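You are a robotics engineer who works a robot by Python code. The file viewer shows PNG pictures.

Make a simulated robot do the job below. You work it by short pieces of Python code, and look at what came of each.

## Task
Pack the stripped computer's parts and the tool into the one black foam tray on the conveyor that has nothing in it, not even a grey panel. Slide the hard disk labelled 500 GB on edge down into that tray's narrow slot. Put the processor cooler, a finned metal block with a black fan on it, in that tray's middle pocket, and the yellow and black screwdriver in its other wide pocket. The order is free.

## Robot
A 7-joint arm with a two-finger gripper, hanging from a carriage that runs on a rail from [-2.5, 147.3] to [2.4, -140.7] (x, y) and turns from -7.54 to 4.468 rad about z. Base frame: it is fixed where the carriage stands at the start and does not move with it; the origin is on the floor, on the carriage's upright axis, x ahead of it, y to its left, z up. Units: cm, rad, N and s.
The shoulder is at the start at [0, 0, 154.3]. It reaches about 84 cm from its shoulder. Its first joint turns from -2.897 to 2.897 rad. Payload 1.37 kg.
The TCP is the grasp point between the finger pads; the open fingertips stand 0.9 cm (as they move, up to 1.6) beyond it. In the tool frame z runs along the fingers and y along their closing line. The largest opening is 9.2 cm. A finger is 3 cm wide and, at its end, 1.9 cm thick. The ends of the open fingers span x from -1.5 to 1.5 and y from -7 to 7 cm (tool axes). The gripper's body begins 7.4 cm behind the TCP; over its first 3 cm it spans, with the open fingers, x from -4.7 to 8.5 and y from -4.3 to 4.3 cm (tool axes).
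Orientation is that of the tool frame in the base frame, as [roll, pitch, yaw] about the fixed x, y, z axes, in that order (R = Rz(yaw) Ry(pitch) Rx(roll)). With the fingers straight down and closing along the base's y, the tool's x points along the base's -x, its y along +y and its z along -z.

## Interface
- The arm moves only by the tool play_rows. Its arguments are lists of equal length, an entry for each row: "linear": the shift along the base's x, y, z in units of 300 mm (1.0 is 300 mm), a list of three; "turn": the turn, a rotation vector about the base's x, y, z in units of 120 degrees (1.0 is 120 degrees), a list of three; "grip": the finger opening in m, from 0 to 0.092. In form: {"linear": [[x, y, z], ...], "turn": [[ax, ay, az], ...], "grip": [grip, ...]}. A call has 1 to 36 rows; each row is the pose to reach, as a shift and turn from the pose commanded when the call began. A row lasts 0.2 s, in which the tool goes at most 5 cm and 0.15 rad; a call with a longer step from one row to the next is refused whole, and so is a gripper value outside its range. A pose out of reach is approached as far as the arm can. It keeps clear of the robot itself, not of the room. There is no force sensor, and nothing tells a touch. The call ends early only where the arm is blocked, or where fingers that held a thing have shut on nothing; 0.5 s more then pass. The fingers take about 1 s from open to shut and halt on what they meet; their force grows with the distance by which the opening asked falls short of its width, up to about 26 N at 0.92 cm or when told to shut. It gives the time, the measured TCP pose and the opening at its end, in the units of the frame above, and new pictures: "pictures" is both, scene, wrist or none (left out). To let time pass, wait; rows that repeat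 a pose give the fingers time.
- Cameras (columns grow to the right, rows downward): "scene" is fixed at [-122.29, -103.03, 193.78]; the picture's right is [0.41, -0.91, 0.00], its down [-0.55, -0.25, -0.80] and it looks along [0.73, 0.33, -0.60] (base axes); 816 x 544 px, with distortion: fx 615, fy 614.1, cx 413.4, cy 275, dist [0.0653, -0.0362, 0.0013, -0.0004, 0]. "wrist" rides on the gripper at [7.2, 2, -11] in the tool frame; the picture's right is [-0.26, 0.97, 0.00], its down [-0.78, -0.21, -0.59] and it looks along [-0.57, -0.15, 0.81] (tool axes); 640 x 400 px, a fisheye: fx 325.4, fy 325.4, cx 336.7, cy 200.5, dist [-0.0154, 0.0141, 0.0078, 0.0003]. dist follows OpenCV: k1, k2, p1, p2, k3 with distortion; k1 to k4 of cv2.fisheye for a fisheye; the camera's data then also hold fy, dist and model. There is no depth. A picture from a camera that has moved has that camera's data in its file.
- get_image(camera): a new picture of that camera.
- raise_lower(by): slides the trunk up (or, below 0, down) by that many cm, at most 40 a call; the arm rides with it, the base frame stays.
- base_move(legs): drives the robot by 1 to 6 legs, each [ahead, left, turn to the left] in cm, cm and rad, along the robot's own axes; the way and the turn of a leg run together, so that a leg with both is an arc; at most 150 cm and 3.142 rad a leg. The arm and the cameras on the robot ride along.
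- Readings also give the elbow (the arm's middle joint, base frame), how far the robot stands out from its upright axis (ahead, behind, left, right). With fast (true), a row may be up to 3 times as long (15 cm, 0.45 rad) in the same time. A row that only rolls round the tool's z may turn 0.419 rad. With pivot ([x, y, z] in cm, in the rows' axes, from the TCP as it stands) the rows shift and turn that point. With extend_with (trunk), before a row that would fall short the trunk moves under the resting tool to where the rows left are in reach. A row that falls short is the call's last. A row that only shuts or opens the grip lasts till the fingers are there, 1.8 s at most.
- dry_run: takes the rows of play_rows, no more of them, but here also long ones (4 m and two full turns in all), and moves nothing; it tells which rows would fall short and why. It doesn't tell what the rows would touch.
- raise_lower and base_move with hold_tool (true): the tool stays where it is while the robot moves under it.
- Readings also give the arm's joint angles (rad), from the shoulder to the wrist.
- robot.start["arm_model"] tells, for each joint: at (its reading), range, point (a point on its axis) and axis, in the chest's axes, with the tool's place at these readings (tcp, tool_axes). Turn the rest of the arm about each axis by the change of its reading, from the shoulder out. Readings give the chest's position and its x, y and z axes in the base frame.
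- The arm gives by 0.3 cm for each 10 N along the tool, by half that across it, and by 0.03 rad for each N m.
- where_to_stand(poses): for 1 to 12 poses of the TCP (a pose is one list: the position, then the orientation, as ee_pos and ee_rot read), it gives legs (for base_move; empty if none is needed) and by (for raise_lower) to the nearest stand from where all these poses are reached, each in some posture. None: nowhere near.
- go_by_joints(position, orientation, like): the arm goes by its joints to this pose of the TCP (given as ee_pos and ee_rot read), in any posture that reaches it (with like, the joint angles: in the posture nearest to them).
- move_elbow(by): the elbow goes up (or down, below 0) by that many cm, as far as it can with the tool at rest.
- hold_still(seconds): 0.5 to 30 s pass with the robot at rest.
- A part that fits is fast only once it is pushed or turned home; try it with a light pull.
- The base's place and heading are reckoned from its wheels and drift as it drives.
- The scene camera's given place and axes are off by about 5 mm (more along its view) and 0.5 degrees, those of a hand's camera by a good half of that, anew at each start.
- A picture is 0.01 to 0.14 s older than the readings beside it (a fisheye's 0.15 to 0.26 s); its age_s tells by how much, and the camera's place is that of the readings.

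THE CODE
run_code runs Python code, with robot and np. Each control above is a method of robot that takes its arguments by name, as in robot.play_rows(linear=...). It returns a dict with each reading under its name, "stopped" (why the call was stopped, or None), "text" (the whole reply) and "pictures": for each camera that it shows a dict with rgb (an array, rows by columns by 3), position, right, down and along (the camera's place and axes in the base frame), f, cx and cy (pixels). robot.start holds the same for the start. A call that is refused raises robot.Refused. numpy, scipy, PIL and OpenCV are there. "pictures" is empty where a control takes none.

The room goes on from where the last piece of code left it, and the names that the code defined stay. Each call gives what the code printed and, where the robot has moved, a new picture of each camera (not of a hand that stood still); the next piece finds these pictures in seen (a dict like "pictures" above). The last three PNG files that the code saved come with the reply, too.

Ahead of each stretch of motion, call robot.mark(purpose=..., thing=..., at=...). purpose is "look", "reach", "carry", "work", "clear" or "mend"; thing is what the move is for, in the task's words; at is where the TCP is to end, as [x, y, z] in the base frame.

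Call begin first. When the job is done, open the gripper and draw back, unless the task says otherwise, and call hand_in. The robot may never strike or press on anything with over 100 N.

Request:
begin()

```text
The code runs in /workdir/runs/start0.
clock: 0.0
ee_pos: [23.61, -27.85, 108.88]
ee_rot: [-3.14, 0.0, 3.141]
opening: 9.18
joint angles: [0.702, 0.0, 0.267, 1.651, 0.0, -1.916, -0.702]
elbow: [5.7, -4.62, 124.27]
trunk travel left (down, up): [-58.1, 7.9]
robot x, y, heading: [0.15, 0.12, -0.001]
stands out: [32.9, 9.4, 9.4, 35.0]
chest position: [-0.06, 0.01, 154.28]
chest axes: [[1.0, 0.0, 0.0], [0.0, 1.0, 0.0], [0.0, 0.0, 1.0]]
at 0 s; pictures: scene, wrist
```

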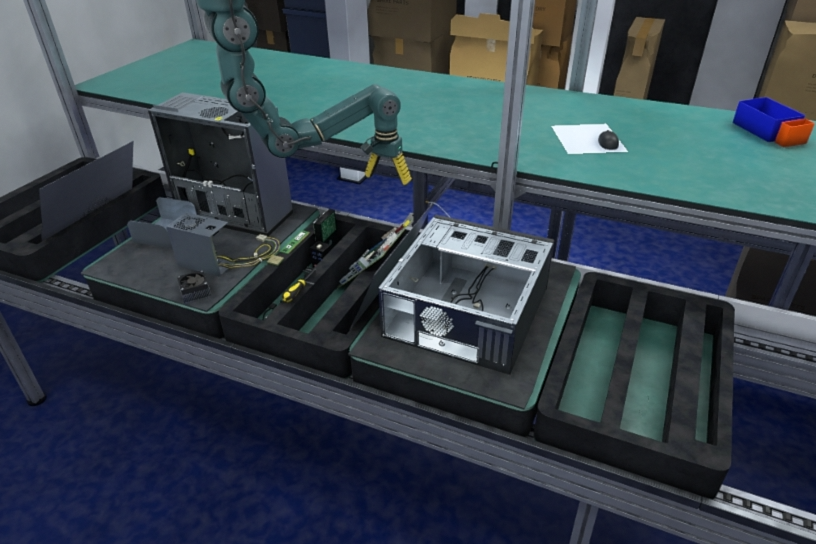

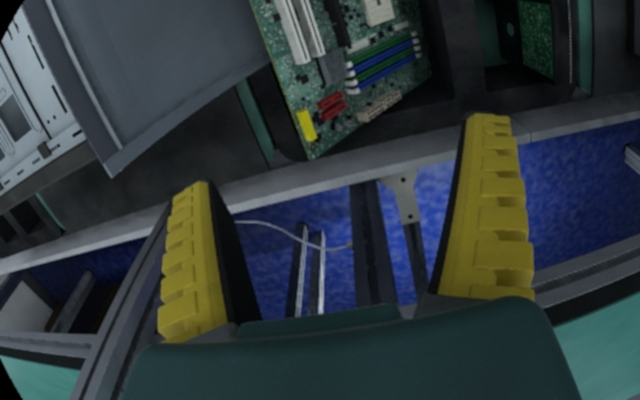

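```python
import numpy as np, cv2
from PIL import Image
s=robot.start
for k,v in s.items():
    if k!='pictures': print(k,':',v)
for c,p in s['pictures'].items():
    print(c,{k:(v if k!='rgb' else v.shape) for k,v in p.items()})
img=s['pictures']['scene']['rgb']
def crop(img,x0,y0,x1,y1,sc,name,gamma=1.0):
    c=img[y0:y1,x0:x1].astype(np.float32)/255
    c=(c**gamma*255).astype(np.uint8)
    c=cv2.resize(c,None,fx=sc,fy=sc,interpolation=cv2.INTER_CUBIC)
    Image.fromarray(c).save(name)
crop(img,210,180,430,380,5,'a.png',0.6)
crop(img,60,160,300,340,5,'b.png',0.6)
crop(img,520,250,760,510,4,'c.png',0.6)
```

```text
stopped : None
text : clock: 0.0
ee_pos: [23.61, -27.85, 108.88]
ee_rot: [-3.14, 0.0, 3.141]
opening: 9.18
joint angles: [0.702, 0.0, 0.267, 1.651, 0.0, -1.916, -0.702]
elbow: [5.7, -4.62, 124.27]
trunk travel left (down, up): [-58.1, 7.9]
robot x, y, heading: [0.15, 0.12, -0.001]
stands out: [32.9, 9.4, 9.4, 35.0]
chest position: [-0.06, 0.01, 154.28]
chest axes: [[1.0, 0.0, 0.0], [0.0, 1.0, 0.0], [0.0, 0.0, 1.0]]
clock : 0.0
ee_pos : [23.61, -27.85, 108.88]
ee_rot : [-3.14, 0.0, 3.141]
opening : 9.18
joint angles : [0.702, 0.0, 0.267, 1.651, 0.0, -1.916, -0.702]
elbow : [5.7, -4.62, 124.27]
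trunk travel left (down, up) : [-58.1, 7.9]
robot x, y, heading : [0.15, 0.12, -0.001]
stands out : [32.9, 9.4, 9.4, 35.0]
chest position : [-0.06, 0.01, 154.28]
chest axes : [[1.0, 0.0, 0.0], [0.0, 1.0, 0.0], [0.0, 0.0, 1.0]]
arm_model : {'at': [0.70092, -0.0007, 0.26669, 1.65091, 0.0, -1.91672, -0.70092], 'range': [[-2.86234, 2.86234], [-1.15192, 2.16421], [-0.45379, 1.65806], [0.03491, 2.56563], [-2.86234, 2.86234], [-2.00713, 2.00713], [-3.00197, 3.00197]], 'point': [[0.0, 0.0, 9.83], [0.0, 0.0, 0.0], [-0.01, 0.01, -15.59], [5.71, -4.81, -29.71], [13.32, -11.24, -29.84], [23.66, -27.87, -23.13], [23.66, -27.87, -30.13]], 'axis': [[0.0, 0.0, -1.0], [-0.6449, -0.7643, 0.0], [-0.6449, -0.7643, 0.0], [-0.6449, -0.7643, 0.0], [0.719, -0.6067, 0.3391], [-0.6449, -0.7642, 0.0], [0.0, 0.0, -1.0]], 'slides': [False, False, False, False, False, False, False], 'tcp': [23.66, -27.87, -45.43], 'tool_axes': [[-1.0, 0.0, 0.0], [0.0, 1.0, 0.0], [0.0, 0.0, -1.0]]}
scene {'position': array([-122.29, -103.03,  193.78]), 'right': array([ 0.4131, -0.9107,  0.    ]), 'down': array([-0.5465, -0.2479, -0.7999]), 'along': array([ 0.7284,  0.3305, -0.6001]), 'f': 615.0, 'cx': 413.4, 'cy': 275.0, 'fy': 614.1, 'dist': array([ 0.0653, -0.0362,  0.0013, -0.0004,  0.    ]), 'model': 'radial', 'age_s': 0.116, 'rgb': (544, 816, 3)}
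wrist {'position': array([ 16.47, -25.93, 120.05]), 'right': array([2.620e-01, 9.651e-01, 8.000e-04]), 'down': array([ 0.7792, -0.212 ,  0.5899]), 'along': array([ 0.5694, -0.154 , -0.8075]), 'f': 325.4, 'cx': 336.7, 'cy': 200.5, 'fy': 325.4, 'dist': array([-0.0154,  0.0141,  0.0078,  0.0003]), 'model': 'fisheye', 'age_s': 0.225, 'rgb': (400, 640, 3)}
at 0 s; pictures: a.png, b.png, c.png
```

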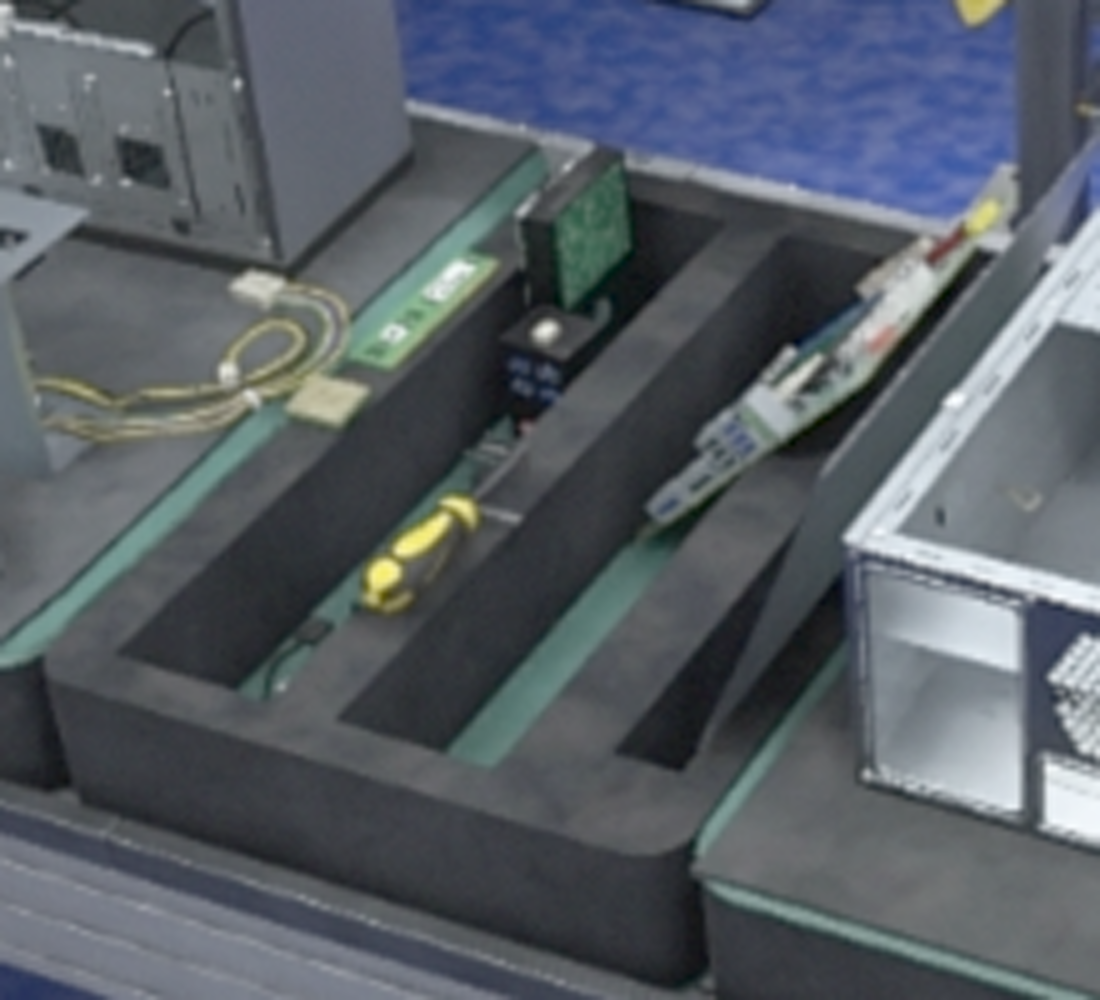

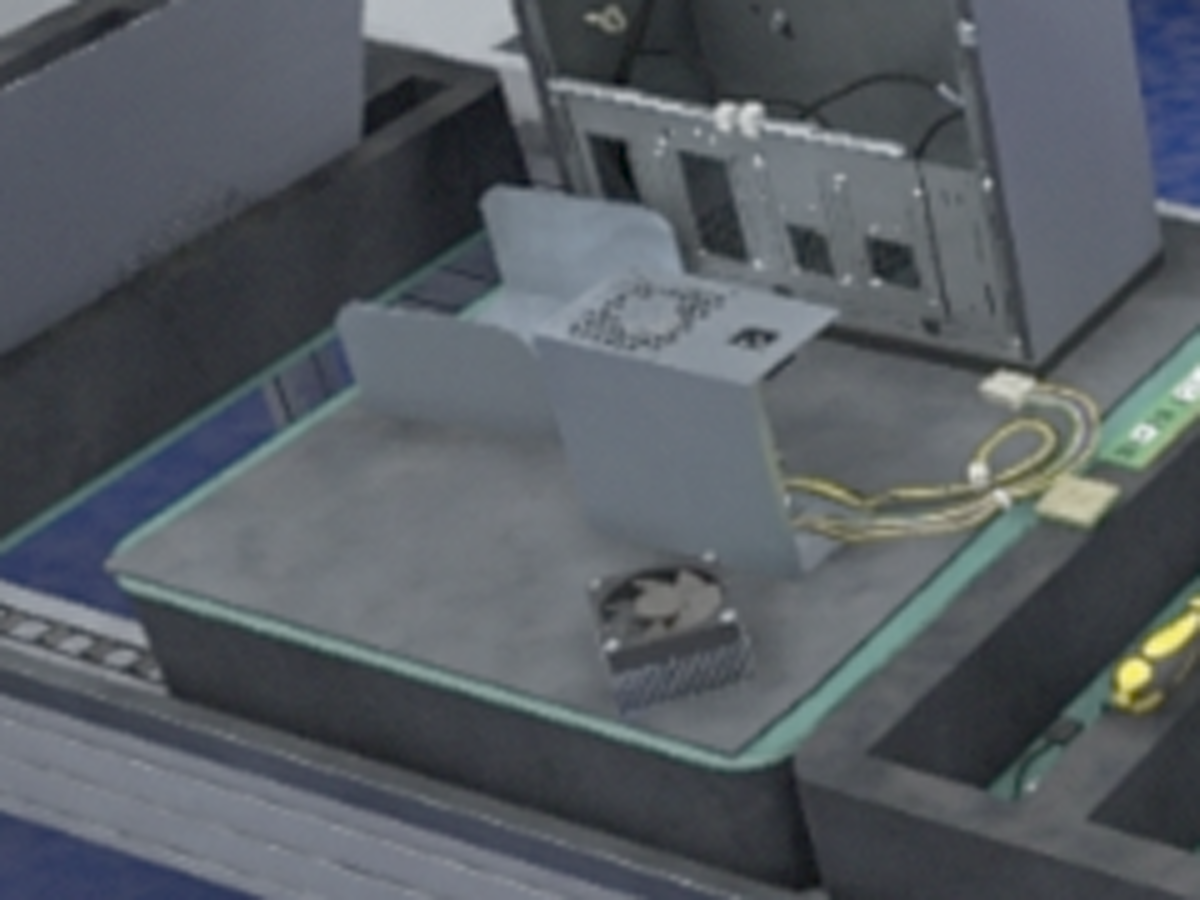

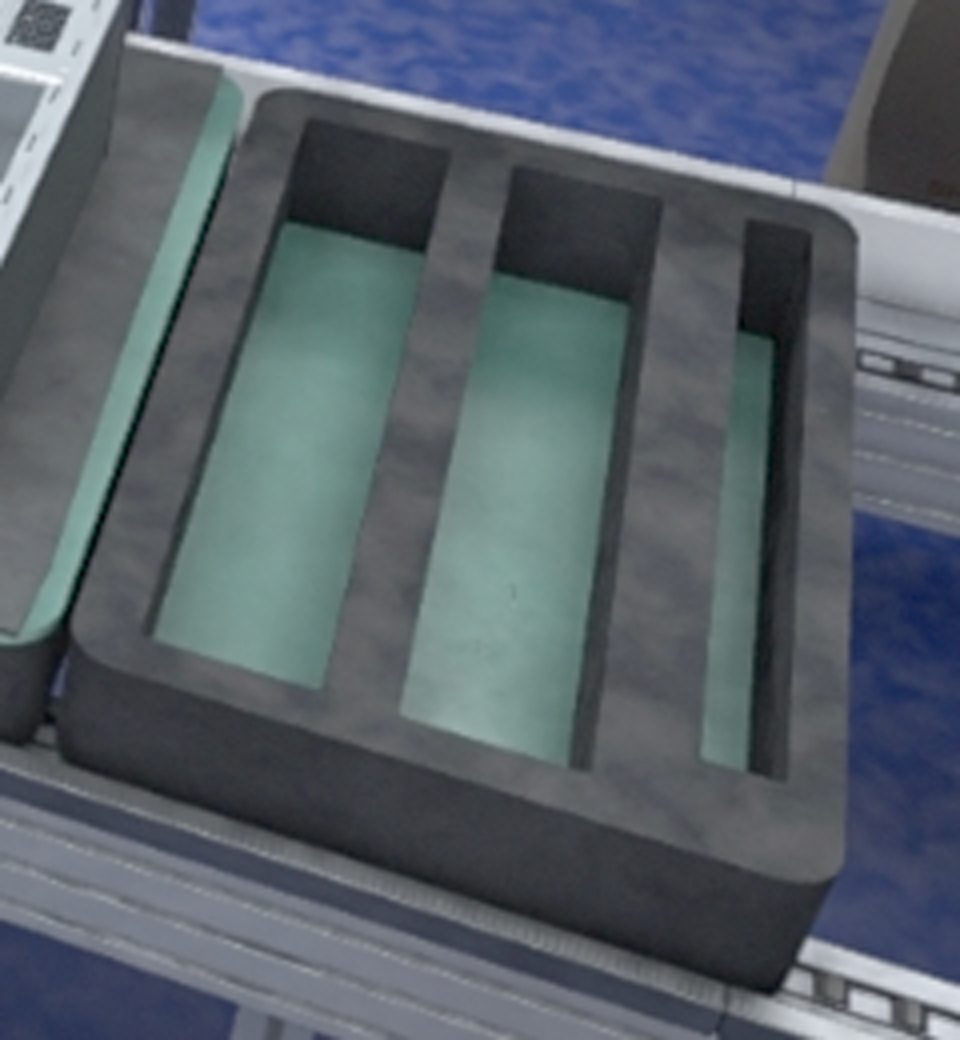

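```python
from scipy.spatial.transform import Rotation as Rot
def Kmat(p): return np.array([[p['f'],0,p['cx']],[0,p.get('fy',p['f']),p['cy']],[0,0,1.]])
def camR(p): return np.stack([p['right'],p['down'],p['along']],1)
def ray(p,uv):
    uv=np.array(uv,float).reshape(-1,1,2)
    if p['model']=='fisheye': n=cv2.fisheye.undistortPoints(uv,Kmat(p),np.array(p['dist'],float))
    else: n=cv2.undistortPoints(uv,Kmat(p),np.array(p['dist'],float))
    n=n.reshape(-1,2); d=np.c_[n,np.ones(len(n))]@camR(p).T
    d/=np.linalg.norm(d,axis=1,keepdims=True)
    return d[0] if len(d)==1 else d
def proj(p,X):
    X=np.array(X,float).reshape(-1,3); Xc=(X-p['position'])@camR(p)
    if p['model']=='fisheye':
        r=np.hypot(Xc[:,0],Xc[:,1]); th=np.arctan2(r,Xc[:,2]); k=p['dist']
        td=th*(1+k[0]*th**2+k[1]*th**4+k[2]*th**6+k[3]*th**8)
        sc=td/np.maximum(r,1e-9)
        uv=np.c_[p['f']*Xc[:,0]*sc+p['cx'],p['fy']*Xc[:,1]*sc+p['cy']]
    else:
        uv=cv2.projectPoints(Xc.reshape(-1,1,3),np.zeros(3),np.zeros(3),Kmat(p),np.array(p['dist'],float))[0].reshape(-1,2)
    return uv[0] if len(uv)==1 else uv
def onz(p,uv,z):
    d=ray(p,uv); return p['position']+d*((z-p['position'][2])/d[...,2])[...,None]
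def tri(obs):
    A=np.zeros((3,3));b=np.zeros(3)
    for p,uv in obs:
        d=ray(p,uv);M=np.eye(3)-np.outer(d,d);A+=M;b+=M@p['position']
    X=np.linalg.solve(A,b)
    return X,[np.round(proj(p,X)-np.array(uv),1) for p,uv in obs]
S0=robot.start['pictures']['scene'];W0=robot.start['pictures']['wrist']
crop(W0['rgb'],220,0,640,220,3,'a.png',0.55)
crop(S0['rgb'],290,195,360,290,12,'b.png',0.55)
crop(W0['rgb'],0,0,320,280,3,'c.png',0.55)
# motherboard yellow connector
print(tri([(S0,(210+985/5,180+218/5)),(W0,(307,126))]))
```

```text
(array([ 28.3279345 , -32.3343275 ,  89.37199317]), [array([-0.4,  0.2]), array([-0.7,  1. ])])
at 0 s; pictures: a.png, b.png, c.png
```

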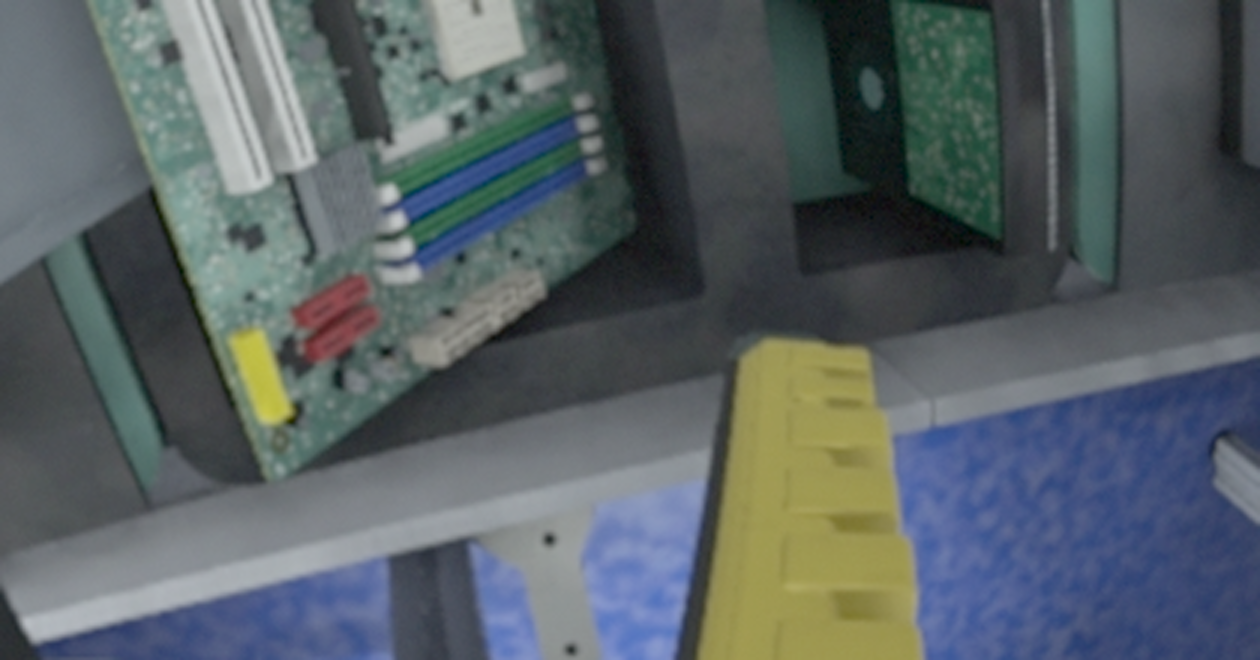

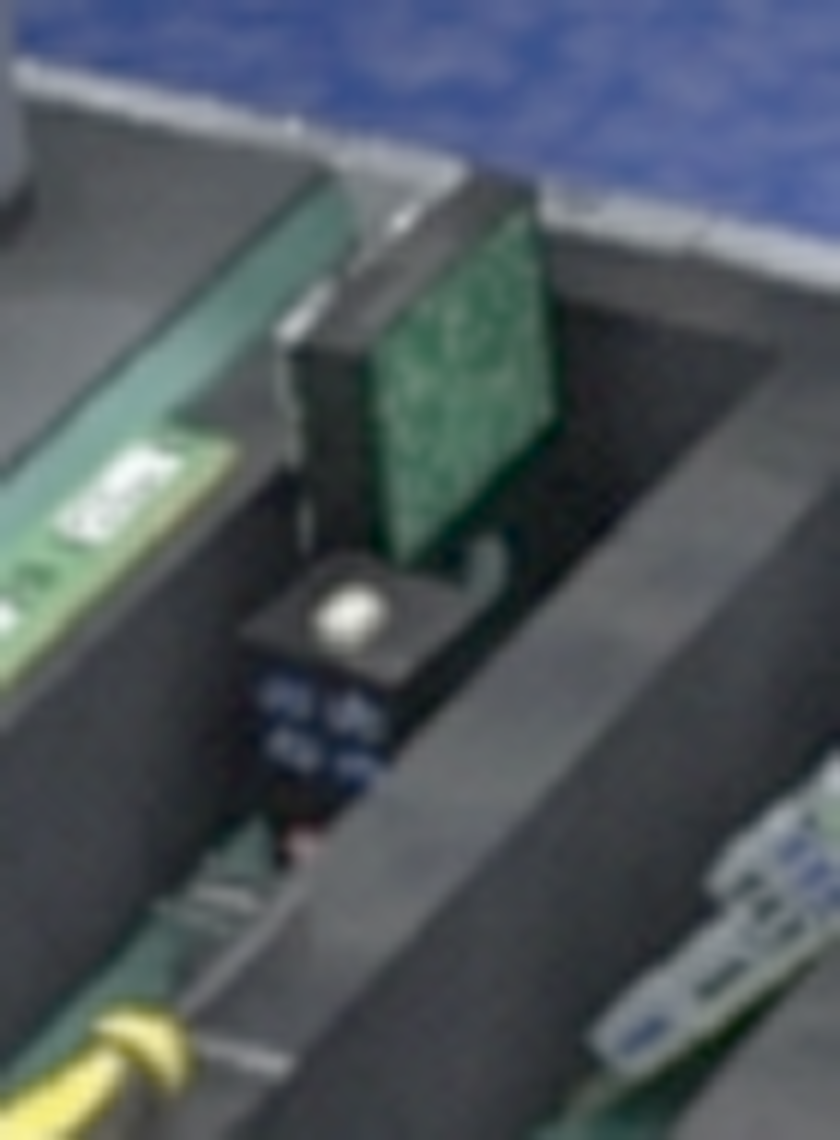

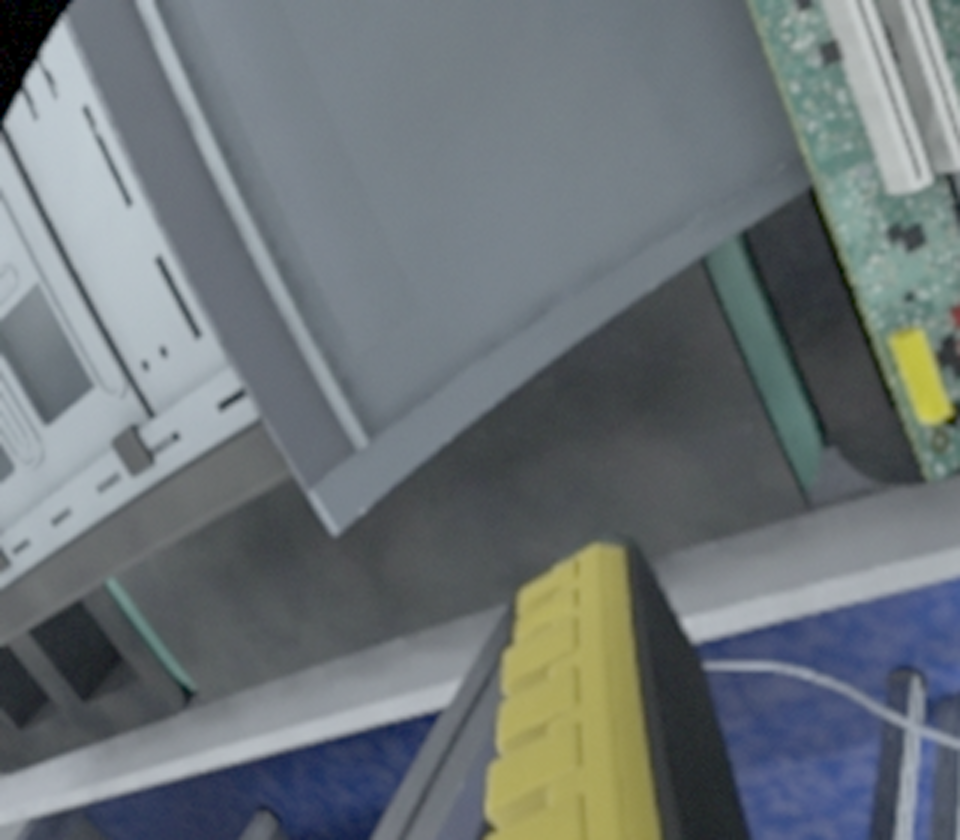

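```python
def cp(x0,y0,sc): return lambda u,v:(x0+(u+.5)/sc-.5,y0+(v+.5)/sc-.5)
wa=cp(220,0,3);sb=cp(290,195,12);sa=cp(210,180,5);sc_=cp(520,250,4);sbb=cp(60,160,5)
np.set_printoptions(precision=2,suppress=True)
print('p1',tri([(S0,sb(780,350)),(W0,wa(803,273))]))
print('p2',tri([(S0,sa(783,237)),(W0,wa(703,293))]))
print('disk far pcb',tri([(S0,sb(535,185)),(W0,wa(1003,250))]))
print('disk far lab',tri([(S0,sb(465,165)),(W0,wa(1058,250))]))
print('pcb low far',tri([(S0,sb(558,415)),(W0,wa(908,195))]))
print('hub',tri([(S0,sb(487,565)),(W0,wa(872,88))]))
wc=cp(0,0,3)
print('panel corner',tri([(S0,sa(1092,140)),(W0,wc(336,534))]))
for z in (78,80,82):
    print('z',z)
    for n,uv in dict(A_fl=(308,119),A_fr=(451,150),A_nl=(143,637),A_nr=(322,690),B_fl=(513,164),B_fr=(664,199),B_nl=(401,714),B_nr=(592,772),C_fl=(746,217),C_fr=(812,233),C_nl=(699,760),C_nr=(787,783)).items():
        print(n,onz(S0,sc_(*uv),z))
```

```text
p1 (array([ 31.74, -10.51,  81.92]), [array([-1.6, -0.3]), array([-3.7,  1.7])])
p2 (array([ 32.04, -14.95,  81.48]), [array([-1.3, -0.1]), array([-2.6,  1.7])])
disk far pcb (array([29.8 , -3.92, 87.15]), [array([-2.2, -1.3]), array([-6.5,  0.7])])
disk far lab (array([29.94, -1.45, 87.33]), [array([-2.5, -1.9]), array([-8. ,  0.1])])
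pcb low far (array([29.63, -4.04, 79.51]), [array([-2.2, -1. ]), array([-5.4,  1.4])])
hub (array([24.9 , -4.3 , 77.26]), [array([-2.2, -0.9]), array([-5.1,  1.5])])
panel corner (array([ 21.21, -43.39, 102.89]), [array([ 2.5, -3.1]), array([  4.8, -15.6])])
z 78
A_fl [ 39.63 -91.78  78.  ]
A_fr [  40.16 -102.32   78.  ]
A_nl [-16.75 -92.86  78.  ]
A_nr [ -16.3  -103.37   78.  ]
B_fl [  40.31 -106.78   78.  ]
B_fr [  40.56 -117.33   78.  ]
B_nl [ -16.15 -107.86   78.  ]
B_nr [ -15.78 -118.3    78.  ]
C_fl [  40.82 -122.87   78.  ]
C_fr [  40.83 -127.25   78.  ]
C_nl [ -12.33 -123.69   78.  ]
C_nr [ -11.93 -128.26   78.  ]
z 80
A_fl [ 36.83 -91.98  80.  ]
A_fr [  37.35 -102.34   80.  ]
A_nl [-18.57 -93.04  80.  ]
A_nr [ -18.13 -103.37   80.  ]
B_fl [  37.5  -106.71   80.  ]
B_fr [  37.75 -117.08   80.  ]
B_nl [ -17.98 -107.78   80.  ]
B_nr [ -17.62 -118.04   80.  ]
C_fl [  38.   -122.52   80.  ]
C_fr [  38.02 -126.83   80.  ]
C_nl [ -14.23 -123.33   80.  ]
C_nr [ -13.84 -127.83   80.  ]
z 82
A_fl [ 34.03 -92.17  82.  ]
A_fr [  34.55 -102.35   82.  ]
A_nl [-20.39 -93.21  82.  ]
A_nr [ -19.96 -103.36   82.  ]
B_fl [  34.69 -106.65   82.  ]
B_fr [  34.94 -116.83   82.  ]
B_nl [ -19.81 -107.69   82.  ]
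B_nr [ -19.46 -117.78   82.  ]
C_fl [  35.18 -122.18   82.  ]
C_fr [  35.2  -126.41   82.  ]
C_nl [ -16.13 -122.98   82.  ]
C_nr [ -15.74 -127.39   82.  ]
at 0 s; pictures: none, as the robot has not moved
```

```python
def ortho(p,z,xr,yr,res,name,gamma=0.6,grid=5,pts=None):
    # picture: up = +x, left = +y
    xs=np.arange(xr[1],xr[0],-res); ys=np.arange(yr[1],yr[0],-res)
    Y,X=np.meshgrid(ys,xs)
    P=np.c_[X.ravel(),Y.ravel(),np.full(X.size,z)]
    uv=proj(p,P).reshape(X.shape+(2,)).astype(np.float32)
    im=((p['rgb']/255.)**gamma*255).astype(np.uint8)
    o=cv2.remap(im,uv[...,0],uv[...,1],cv2.INTER_CUBIC)
    raw=o.copy()
    if grid:
        ov=o.copy()
        for x in np.arange(np.ceil(xr[0]/grid)*grid,xr[1],grid):
            r=int(round((xr[1]-x)/res)); cv2.line(ov,(0,r),(o.shape[1],r),(255,255,0),1)
        for y in np.arange(np.ceil(yr[0]/grid)*grid,yr[1],grid):
            c=int(round((yr[1]-y)/res)); cv2.line(ov,(c,0),(c,o.shape[0]),(255,255,0),1)
        o=cv2.addWeighted(ov,0.22,o,0.78,0)
        for x in np.arange(np.ceil(xr[0]/grid)*grid,xr[1],grid):
            r=int(round((xr[1]-x)/res)); cv2.putText(o,'%g'%x,(2,r-2),0,0.4,(255,80,80),1)
        for y in np.arange(np.ceil(yr[0]/grid)*grid,yr[1],grid):
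            c=int(round((yr[1]-y)/res)); cv2.putText(o,'%g'%y,(c+2,12),0,0.4,(255,80,80),1)
    if pts is not None:
        for q in pts: cv2.circle(o,(int(round((yr[1]-q[1])/res)),int(round((xr[1]-q[0])/res))),3,(255,0,0),-1)
    if name: Image.fromarray(o).save(name)
    return raw
ortho(S0,81.5,(-40,60),(-140,100),0.16,'a.png',grid=10)
def height(p,uv_top,xy):
    d=ray(p,uv_top); t=np.dot(np.array(xy)-p['position'][:2],d[:2])/np.dot(d[:2],d[:2]); return p['position']+t*d
b=onz(S0,sa(285,270),81.5);print('standing case near right base',b,'top',height(S0,(247,125),b[:2]))
b=onz(S0,sa(412,160),81.5);print('standing case far right base',b)
b=onz(S0,(508,373),81.5);print('lying case',b,height(S0,(514,323),b[:2]))
b=onz(S0,sbb(803,575),81.5);print('psu',b,height(S0,sbb(752,383),b[:2]))
b=onz(S0,sbb(622,712),81.5);print('cooler',b,height(S0,sbb(608,655),b[:2]))
b=onz(S0,sbb(755,675),81.5);print('cooler',b,height(S0,sbb(738,620),b[:2]))
b=onz(S0,sc_(308,119),81.5);print('floor',b,height(S0,sc_(285,224),b[:2]))
for uv in [(608,655),(738,620),(712,552),(588,583)]: print(onz(S0,sbb(*uv),86))
print('sd',onz(S0,sa(378,595),83),onz(S0,sa(462,510),83),onz(S0,sa(528,447),82.5))
crop(S0['rgb'],0,80,300,300,4,'b.png',0.55)
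crop(S0['rgb'],360,190,600,390,5,'c.png',0.65)
```

```text
standing case near right base [14.78 12.82 81.5 ] top [ 14.67  12.95 119.64]
standing case far right base [30.26 13.05 81.5 ]
lying case [-13.47 -79.65  81.5 ] [-13.49 -79.56  98.09]
psu [-9.94 12.15 81.5 ] [-10.14  12.35  95.46]
cooler [-24.67  13.07  81.5 ] [-24.57  12.99  85.61]
cooler [-18.89   8.45  81.5 ] [-19.     8.55  85.58]
floor [ 34.73 -92.12  81.5 ] [ 34.74 -92.16  71.28]
[-24.93  12.57  86.  ]
[-19.4    8.12  86.  ]
[-14.79  13.78  86.  ]
[-20.11  18.22  86.  ]
sd [-13.1  -13.41  83.  ] [ -4.36 -13.4   83.  ] [  3.2  -13.21  82.5 ]
at 0 s; pictures: a.png, b.png, c.png
```

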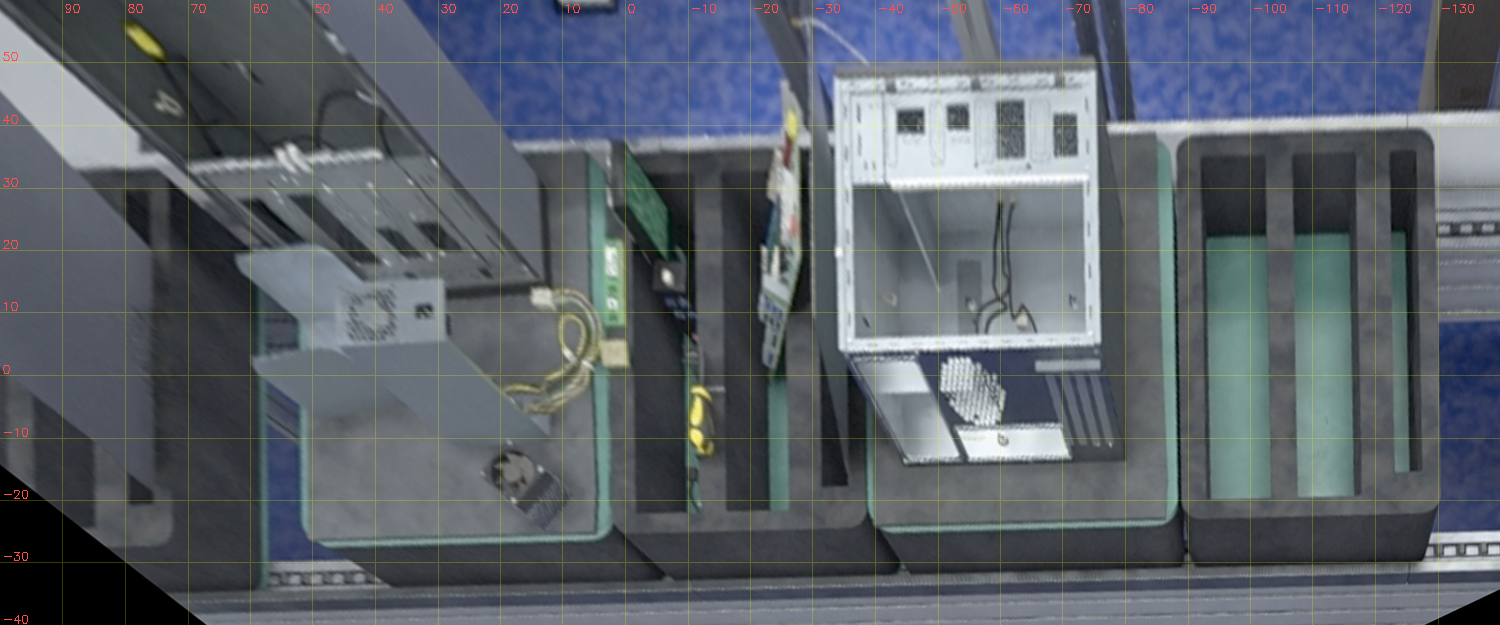

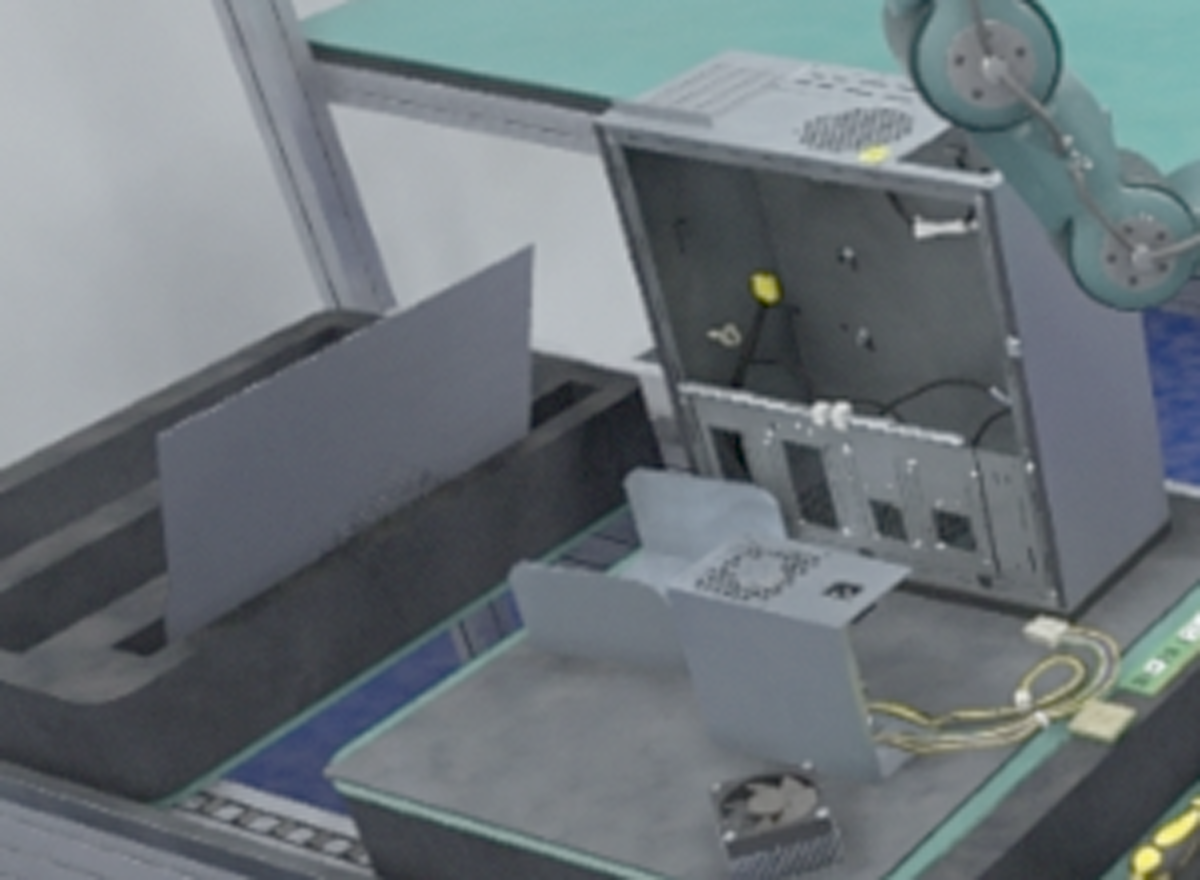

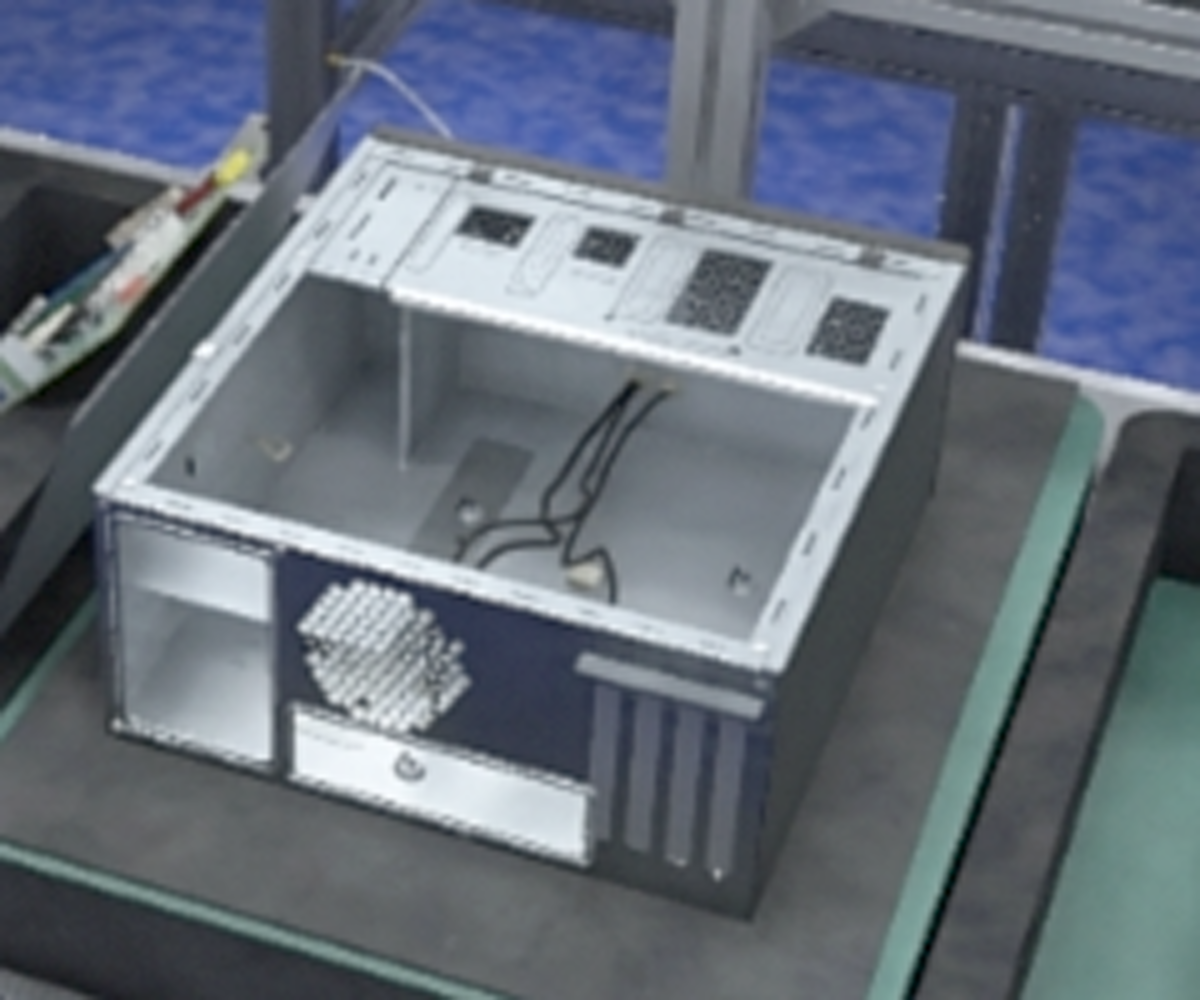

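```python
am=robot.start['arm_model']
def fk(q,full=False):
    P=np.array(am['point'],float);A=np.array(am['axis'],float);A/=np.linalg.norm(A,axis=1,keepdims=True)
    R=np.eye(3);t=np.zeros(3);pts=[]
    for i in range(7):
        pts.append(R@P[i]+t)
        Ri=Rot.from_rotvec(A[i]*(q[i]-am['at'][i])).as_matrix()
        t=t+R@(P[i]-Ri@P[i]);R=R@Ri
    tcp=R@np.array(am['tcp'])+t;Rt=R@np.array(am['tool_axes']).T
    return (tcp,Rt,np.array(pts)) if full else (tcp,Rt)
rng=np.array(am['range'])
# planar workspace for tool down
import itertools
pts=[]
for a in np.linspace(*rng[1],40):
  for b in np.linspace(*rng[2],25):
    for c in np.linspace(*rng[3],25):
        if abs(a+b+c)<2.0:
            t,_=fk([0,a,b,c,0,-(a+b+c),0]); pts.append([np.hypot(t[0],t[1])*np.sign(t[0]),t[2]+154.3])
pts=np.array(pts)
for r in range(-30,65,5):
    m=abs(pts[:,0]-r)<1.5
    if m.any(): print(r,pts[m,1].min().round(1),pts[m,1].max().round(1))
print(fk([0,0,.267,1.651,0,-1.917,0],True))
im=S0['rgb'].copy()
d=ray(W0,wc(336,534))
for z in (96,98,100,102,104,106):
    X=onz(W0,wc(336,534),z);print(z,X,proj(S0,X))
crop(S0['rgb'],350,160,470,340,6,'a.png',0.6)
```

```text
-30 78.0 93.4
-25 75.8 94.0
-20 73.8 95.9
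-15 72.4 99.0
-10 71.4 103.7
-5 71.1 106.6
5 71.1 107.9
10 71.5 117.9
15 72.5 117.6
20 73.9 119.2
25 75.7 120.2
30 78.0 121.1
35 81.0 123.2
40 84.6 123.9
45 89.4 134.7
50 95.0 136.5
55 102.7 155.6
60 114.3 149.8
(array([ 36.09,  -6.04, -45.39]), array([[-1., -0.,  0.],
       [ 0.,  1.,  0.],
       [-0.,  0., -1.]]), array([[  0.  ,   0.  ,   9.83],
       [  0.  ,   0.  ,   0.  ],
       [ -0.  ,   0.  , -15.59],
       [  7.49,   0.01, -29.7 ],
       [ 17.45,   0.  , -29.82],
       [ 36.07,  -6.04, -23.09],
       [ 36.08,  -6.04, -30.09]]))
96 [ 24.46 -52.29  96.  ] [462.04 225.93]
98 [ 23.8 -50.1  98. ] [454.59 219.65]
100 [ 23.13 -47.91 100.  ] [447.07 213.29]
102 [ 22.47 -45.71 102.  ] [439.46 206.86]
104 [ 21.8  -43.52 104.  ] [431.78 200.36]
106 [ 21.14 -41.33 106.  ] [424.   193.79]
at 0 s; pictures: a.png
```

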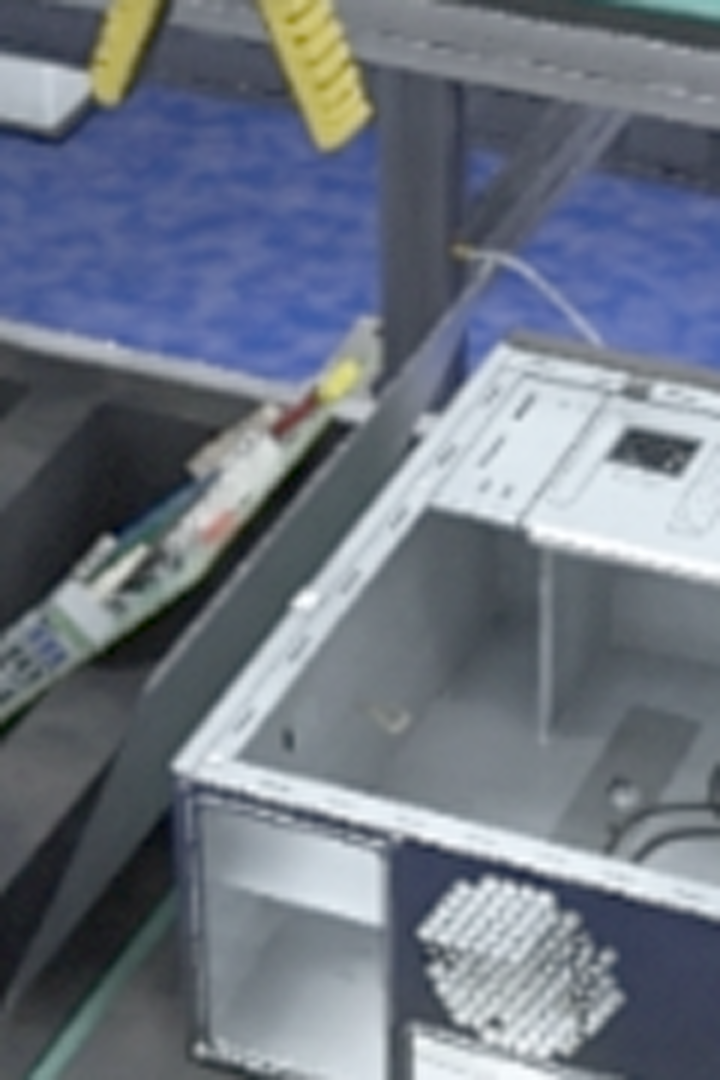

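```python
from scipy.interpolate import PchipInterpolator, BSpline
state=dict(robot.start)
R0=np.diag([-1.,1,-1])
def Rtool(yaw): return Rot.from_euler('z',yaw).as_matrix()@R0
def curR(): return Rot.from_euler('xyz',state['ee_rot']).as_matrix()
cur_grip=[9.2]
def mkrows(way,yaw=None,grip=None,vmax=4.0,wmax=0.12,R=None,tw=(0,1),gw=(0,1),nmin=2,p0=None,Rs=None):
    """way: control points of a B-spline (the last is the goal)"""
    p0=np.array(state['ee_pos'] if p0 is None else p0,float)
    C=np.array([p0]+[np.array(w,float) for w in way]); k=min(2,len(C)-1)
    kn=np.r_[[0]*k,np.linspace(0,1,len(C)-k+1),[1]*k]
    P=BSpline(kn,C,k)(np.linspace(0,1,600)); L=np.r_[0,np.cumsum(np.linalg.norm(np.diff(P,axis=0),axis=1))]
    if R is None and yaw is not None: R=Rtool(yaw)
    rv=np.zeros(3) if R is None else Rot.from_matrix(R@(curR() if Rs is None else Rs).T).as_rotvec()
    g0=cur_grip[0]; g1=g0 if grip is None else grip
    ss=lambda x:(lambda c:c*c*(3-2*c))(np.clip(x,0,1))
    for n in range(nmin,80):
        t=np.arange(1,n+1)/n; a=min(0.5,max(0.2,2.5/n))
        s=np.where(t<a,t*t/(2*a),np.where(t>1-a,1-a-(1-t)**2/(2*a),t-a/2))/(1-a)
        pos=np.stack([np.interp(s*L[-1],L,P[:,i]) for i in range(3)],1)
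        f=ss((t-tw[0])/(tw[1]-tw[0]))
        if np.linalg.norm(np.diff(np.r_[[p0],pos],axis=0),axis=1).max()<=vmax and np.diff(np.r_[0,f]).max()*np.linalg.norm(rv)<=wmax: break
    g=g0+(g1-g0)*np.clip((t-gw[0])/(gw[1]-gw[0]),0,1)
    return dict(linear=((pos-p0)/30).tolist(),turn=(f[:,None]*rv/np.radians(120)).tolist(),grip=np.clip(g/100,0,0.092).tolist())
def show(r):
    global state
    state=r
    print({k:r.get(k) for k in ('stopped','clock','ee_pos','ee_rot','opening','joint angles','elbow','robot x, y, heading','chest position')})
    return r
def play(rows,**kw):
    r=robot.play_rows(**rows,**kw); cur_grip[0]=rows['grip'][-1]*100
    return show(r)
rows=mkrows([(5,-18,108),(-9,-13,98)],yaw=0,grip=6.5)
print(len(rows['grip']));print(robot.dry_run(**rows)['text'])
def dry(pts,yaws):
    p0=np.array(state['ee_pos'])
    r=robot.dry_run(linear=[((np.array(p)-p0)/30).tolist() for p in pts],turn=[(Rot.from_matrix(Rtool(y)@curR().T).as_rotvec()/np.radians(120)).tolist() for y in yaws],grip=[cur_grip[0]/100]*len(pts))
    print(r['text']); return r
r=dry([(5,-18,106),(-9,-13,98),(-9,-13,83.3),(-9,-13,95),(-3,-20,112),(-3,-20,73)],[0]*6)
print('standing case',onz(W0,(628,52),81.5),onz(W0,(627,2),81.5))
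# finger inner edges in the tool frame
def toolray(p,uv,st):
    R=Rot.from_euler('xyz',st['ee_rot']).as_matrix()
    return R.T@(p['position']-np.array(st['ee_pos'])),R.T@ray(p,uv)
for uv,x in [((207,182),1.5),((228,322),1.5),((468,117),1.5),((438,293),1.5),((213,184),-1.5),((262,320),-1.5),((464,122),-1.5),((428,292),-1.5)]:
    o,d=toolray(W0,uv,robot.start); print(uv,o+d*(x-o[0])/d[0])
crop(S0['rgb'],340,70,440,195,8,'a.png',0.7)
```

```text
12
every row is in reach
would fall short: row 6 (row 6: the arm is stretched; short by 1.0 cm and 0.0 rad; the last pose is in reach with the trunk moved by -5.0 cm; with extend_with the robot looks for a place from which the rows are in reach)
standing case [28.54 16.   81.5 ] [20.95 15.31 81.5 ]
(207, 182) [ 1.5  -5.6   0.39]
(228, 322) [ 1.5  -2.32 -7.14]
(468, 117) [1.5  5.89 0.57]
(438, 293) [ 1.5   2.55 -7.2 ]
(213, 184) [-1.5  -8.89  5.99]
(262, 320) [-1.5  -3.14 -5.03]
(464, 122) [-1.5   7.53  6.23]
(428, 292) [-1.5   2.6  -4.97]
at 0 s; pictures: scene, wrist, a.png
```

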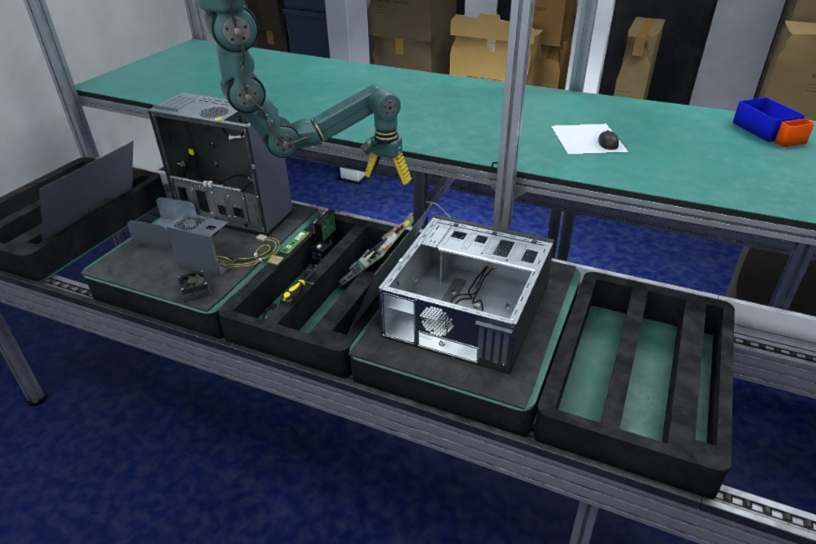

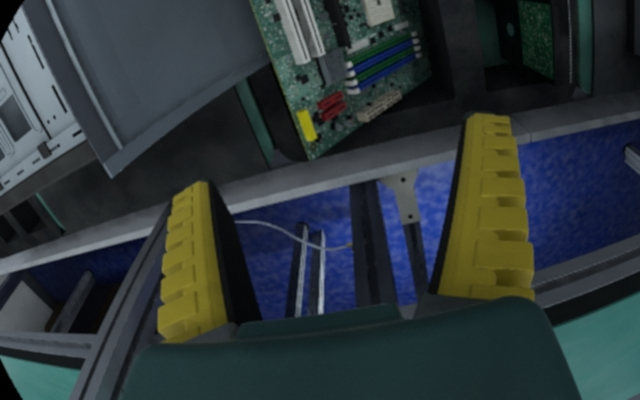

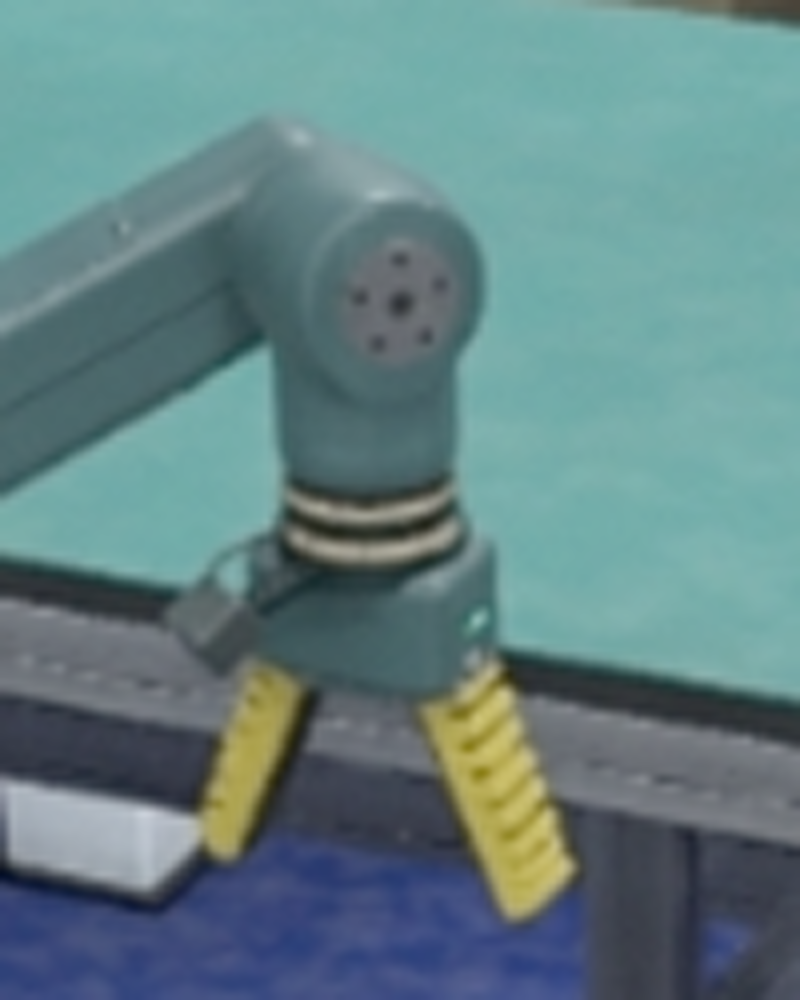

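```python
robot.mark(purpose="reach",thing="yellow and black screwdriver",at=[-9,-12.5,83.4])
rows=mkrows([(3,-18,108),(-10,-12.5,96)],yaw=0,grip=6.5)
r=play(rows)
```

```text
{'stopped': None, 'clock': 3.3, 'ee_pos': [-9.95, -12.57, 95.82], 'ee_rot': [3.141, -0.002, -3.139], 'opening': 6.53, 'joint angles': [1.852, -0.614, 0.106, 1.918, -0.003, -1.408, -1.854], 'elbow': [3.64, 13.05, 126.2], 'robot x, y, heading': [0.15, 0.12, -0.001], 'chest position': [-0.06, 0.01, 154.28]}
at 3 s; pictures: scene, wrist
```

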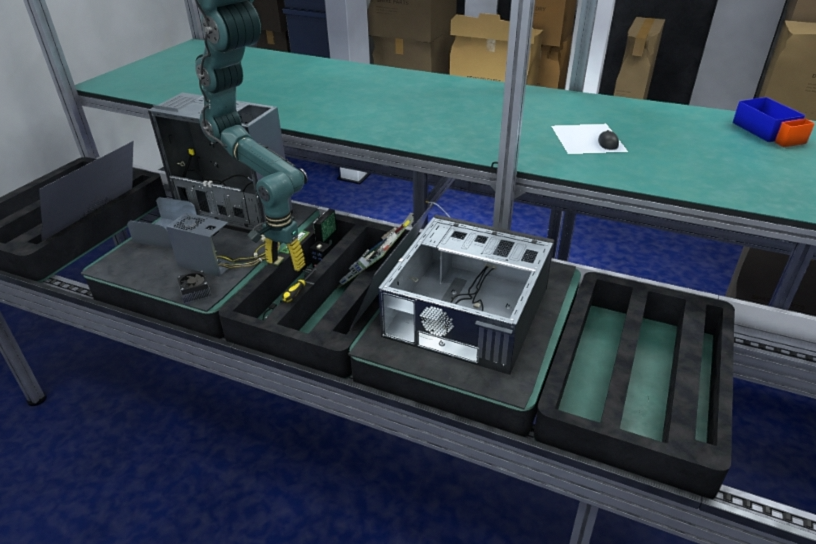

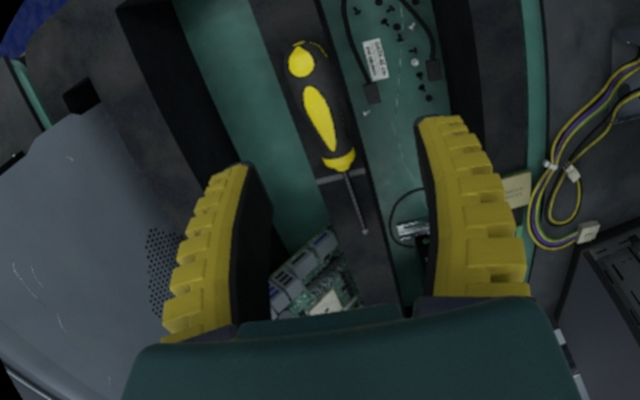

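```python
W1=seen['wrist'];S1=seen['scene'];st1=dict(state)
crop(W1['rgb'],230,0,470,320,3.5,'a.png',0.55)
ortho(W1,81.5,(-20,15),(-35,10),0.04,'b.png',grid=5)
ortho(W1,83,(-18,8),(-20,-5),0.025,'c.png',grid=1)
print(W1['position'])
```

```text
[-17.17 -10.62 106.86]
at 3 s; pictures: a.png, b.png, c.png
```

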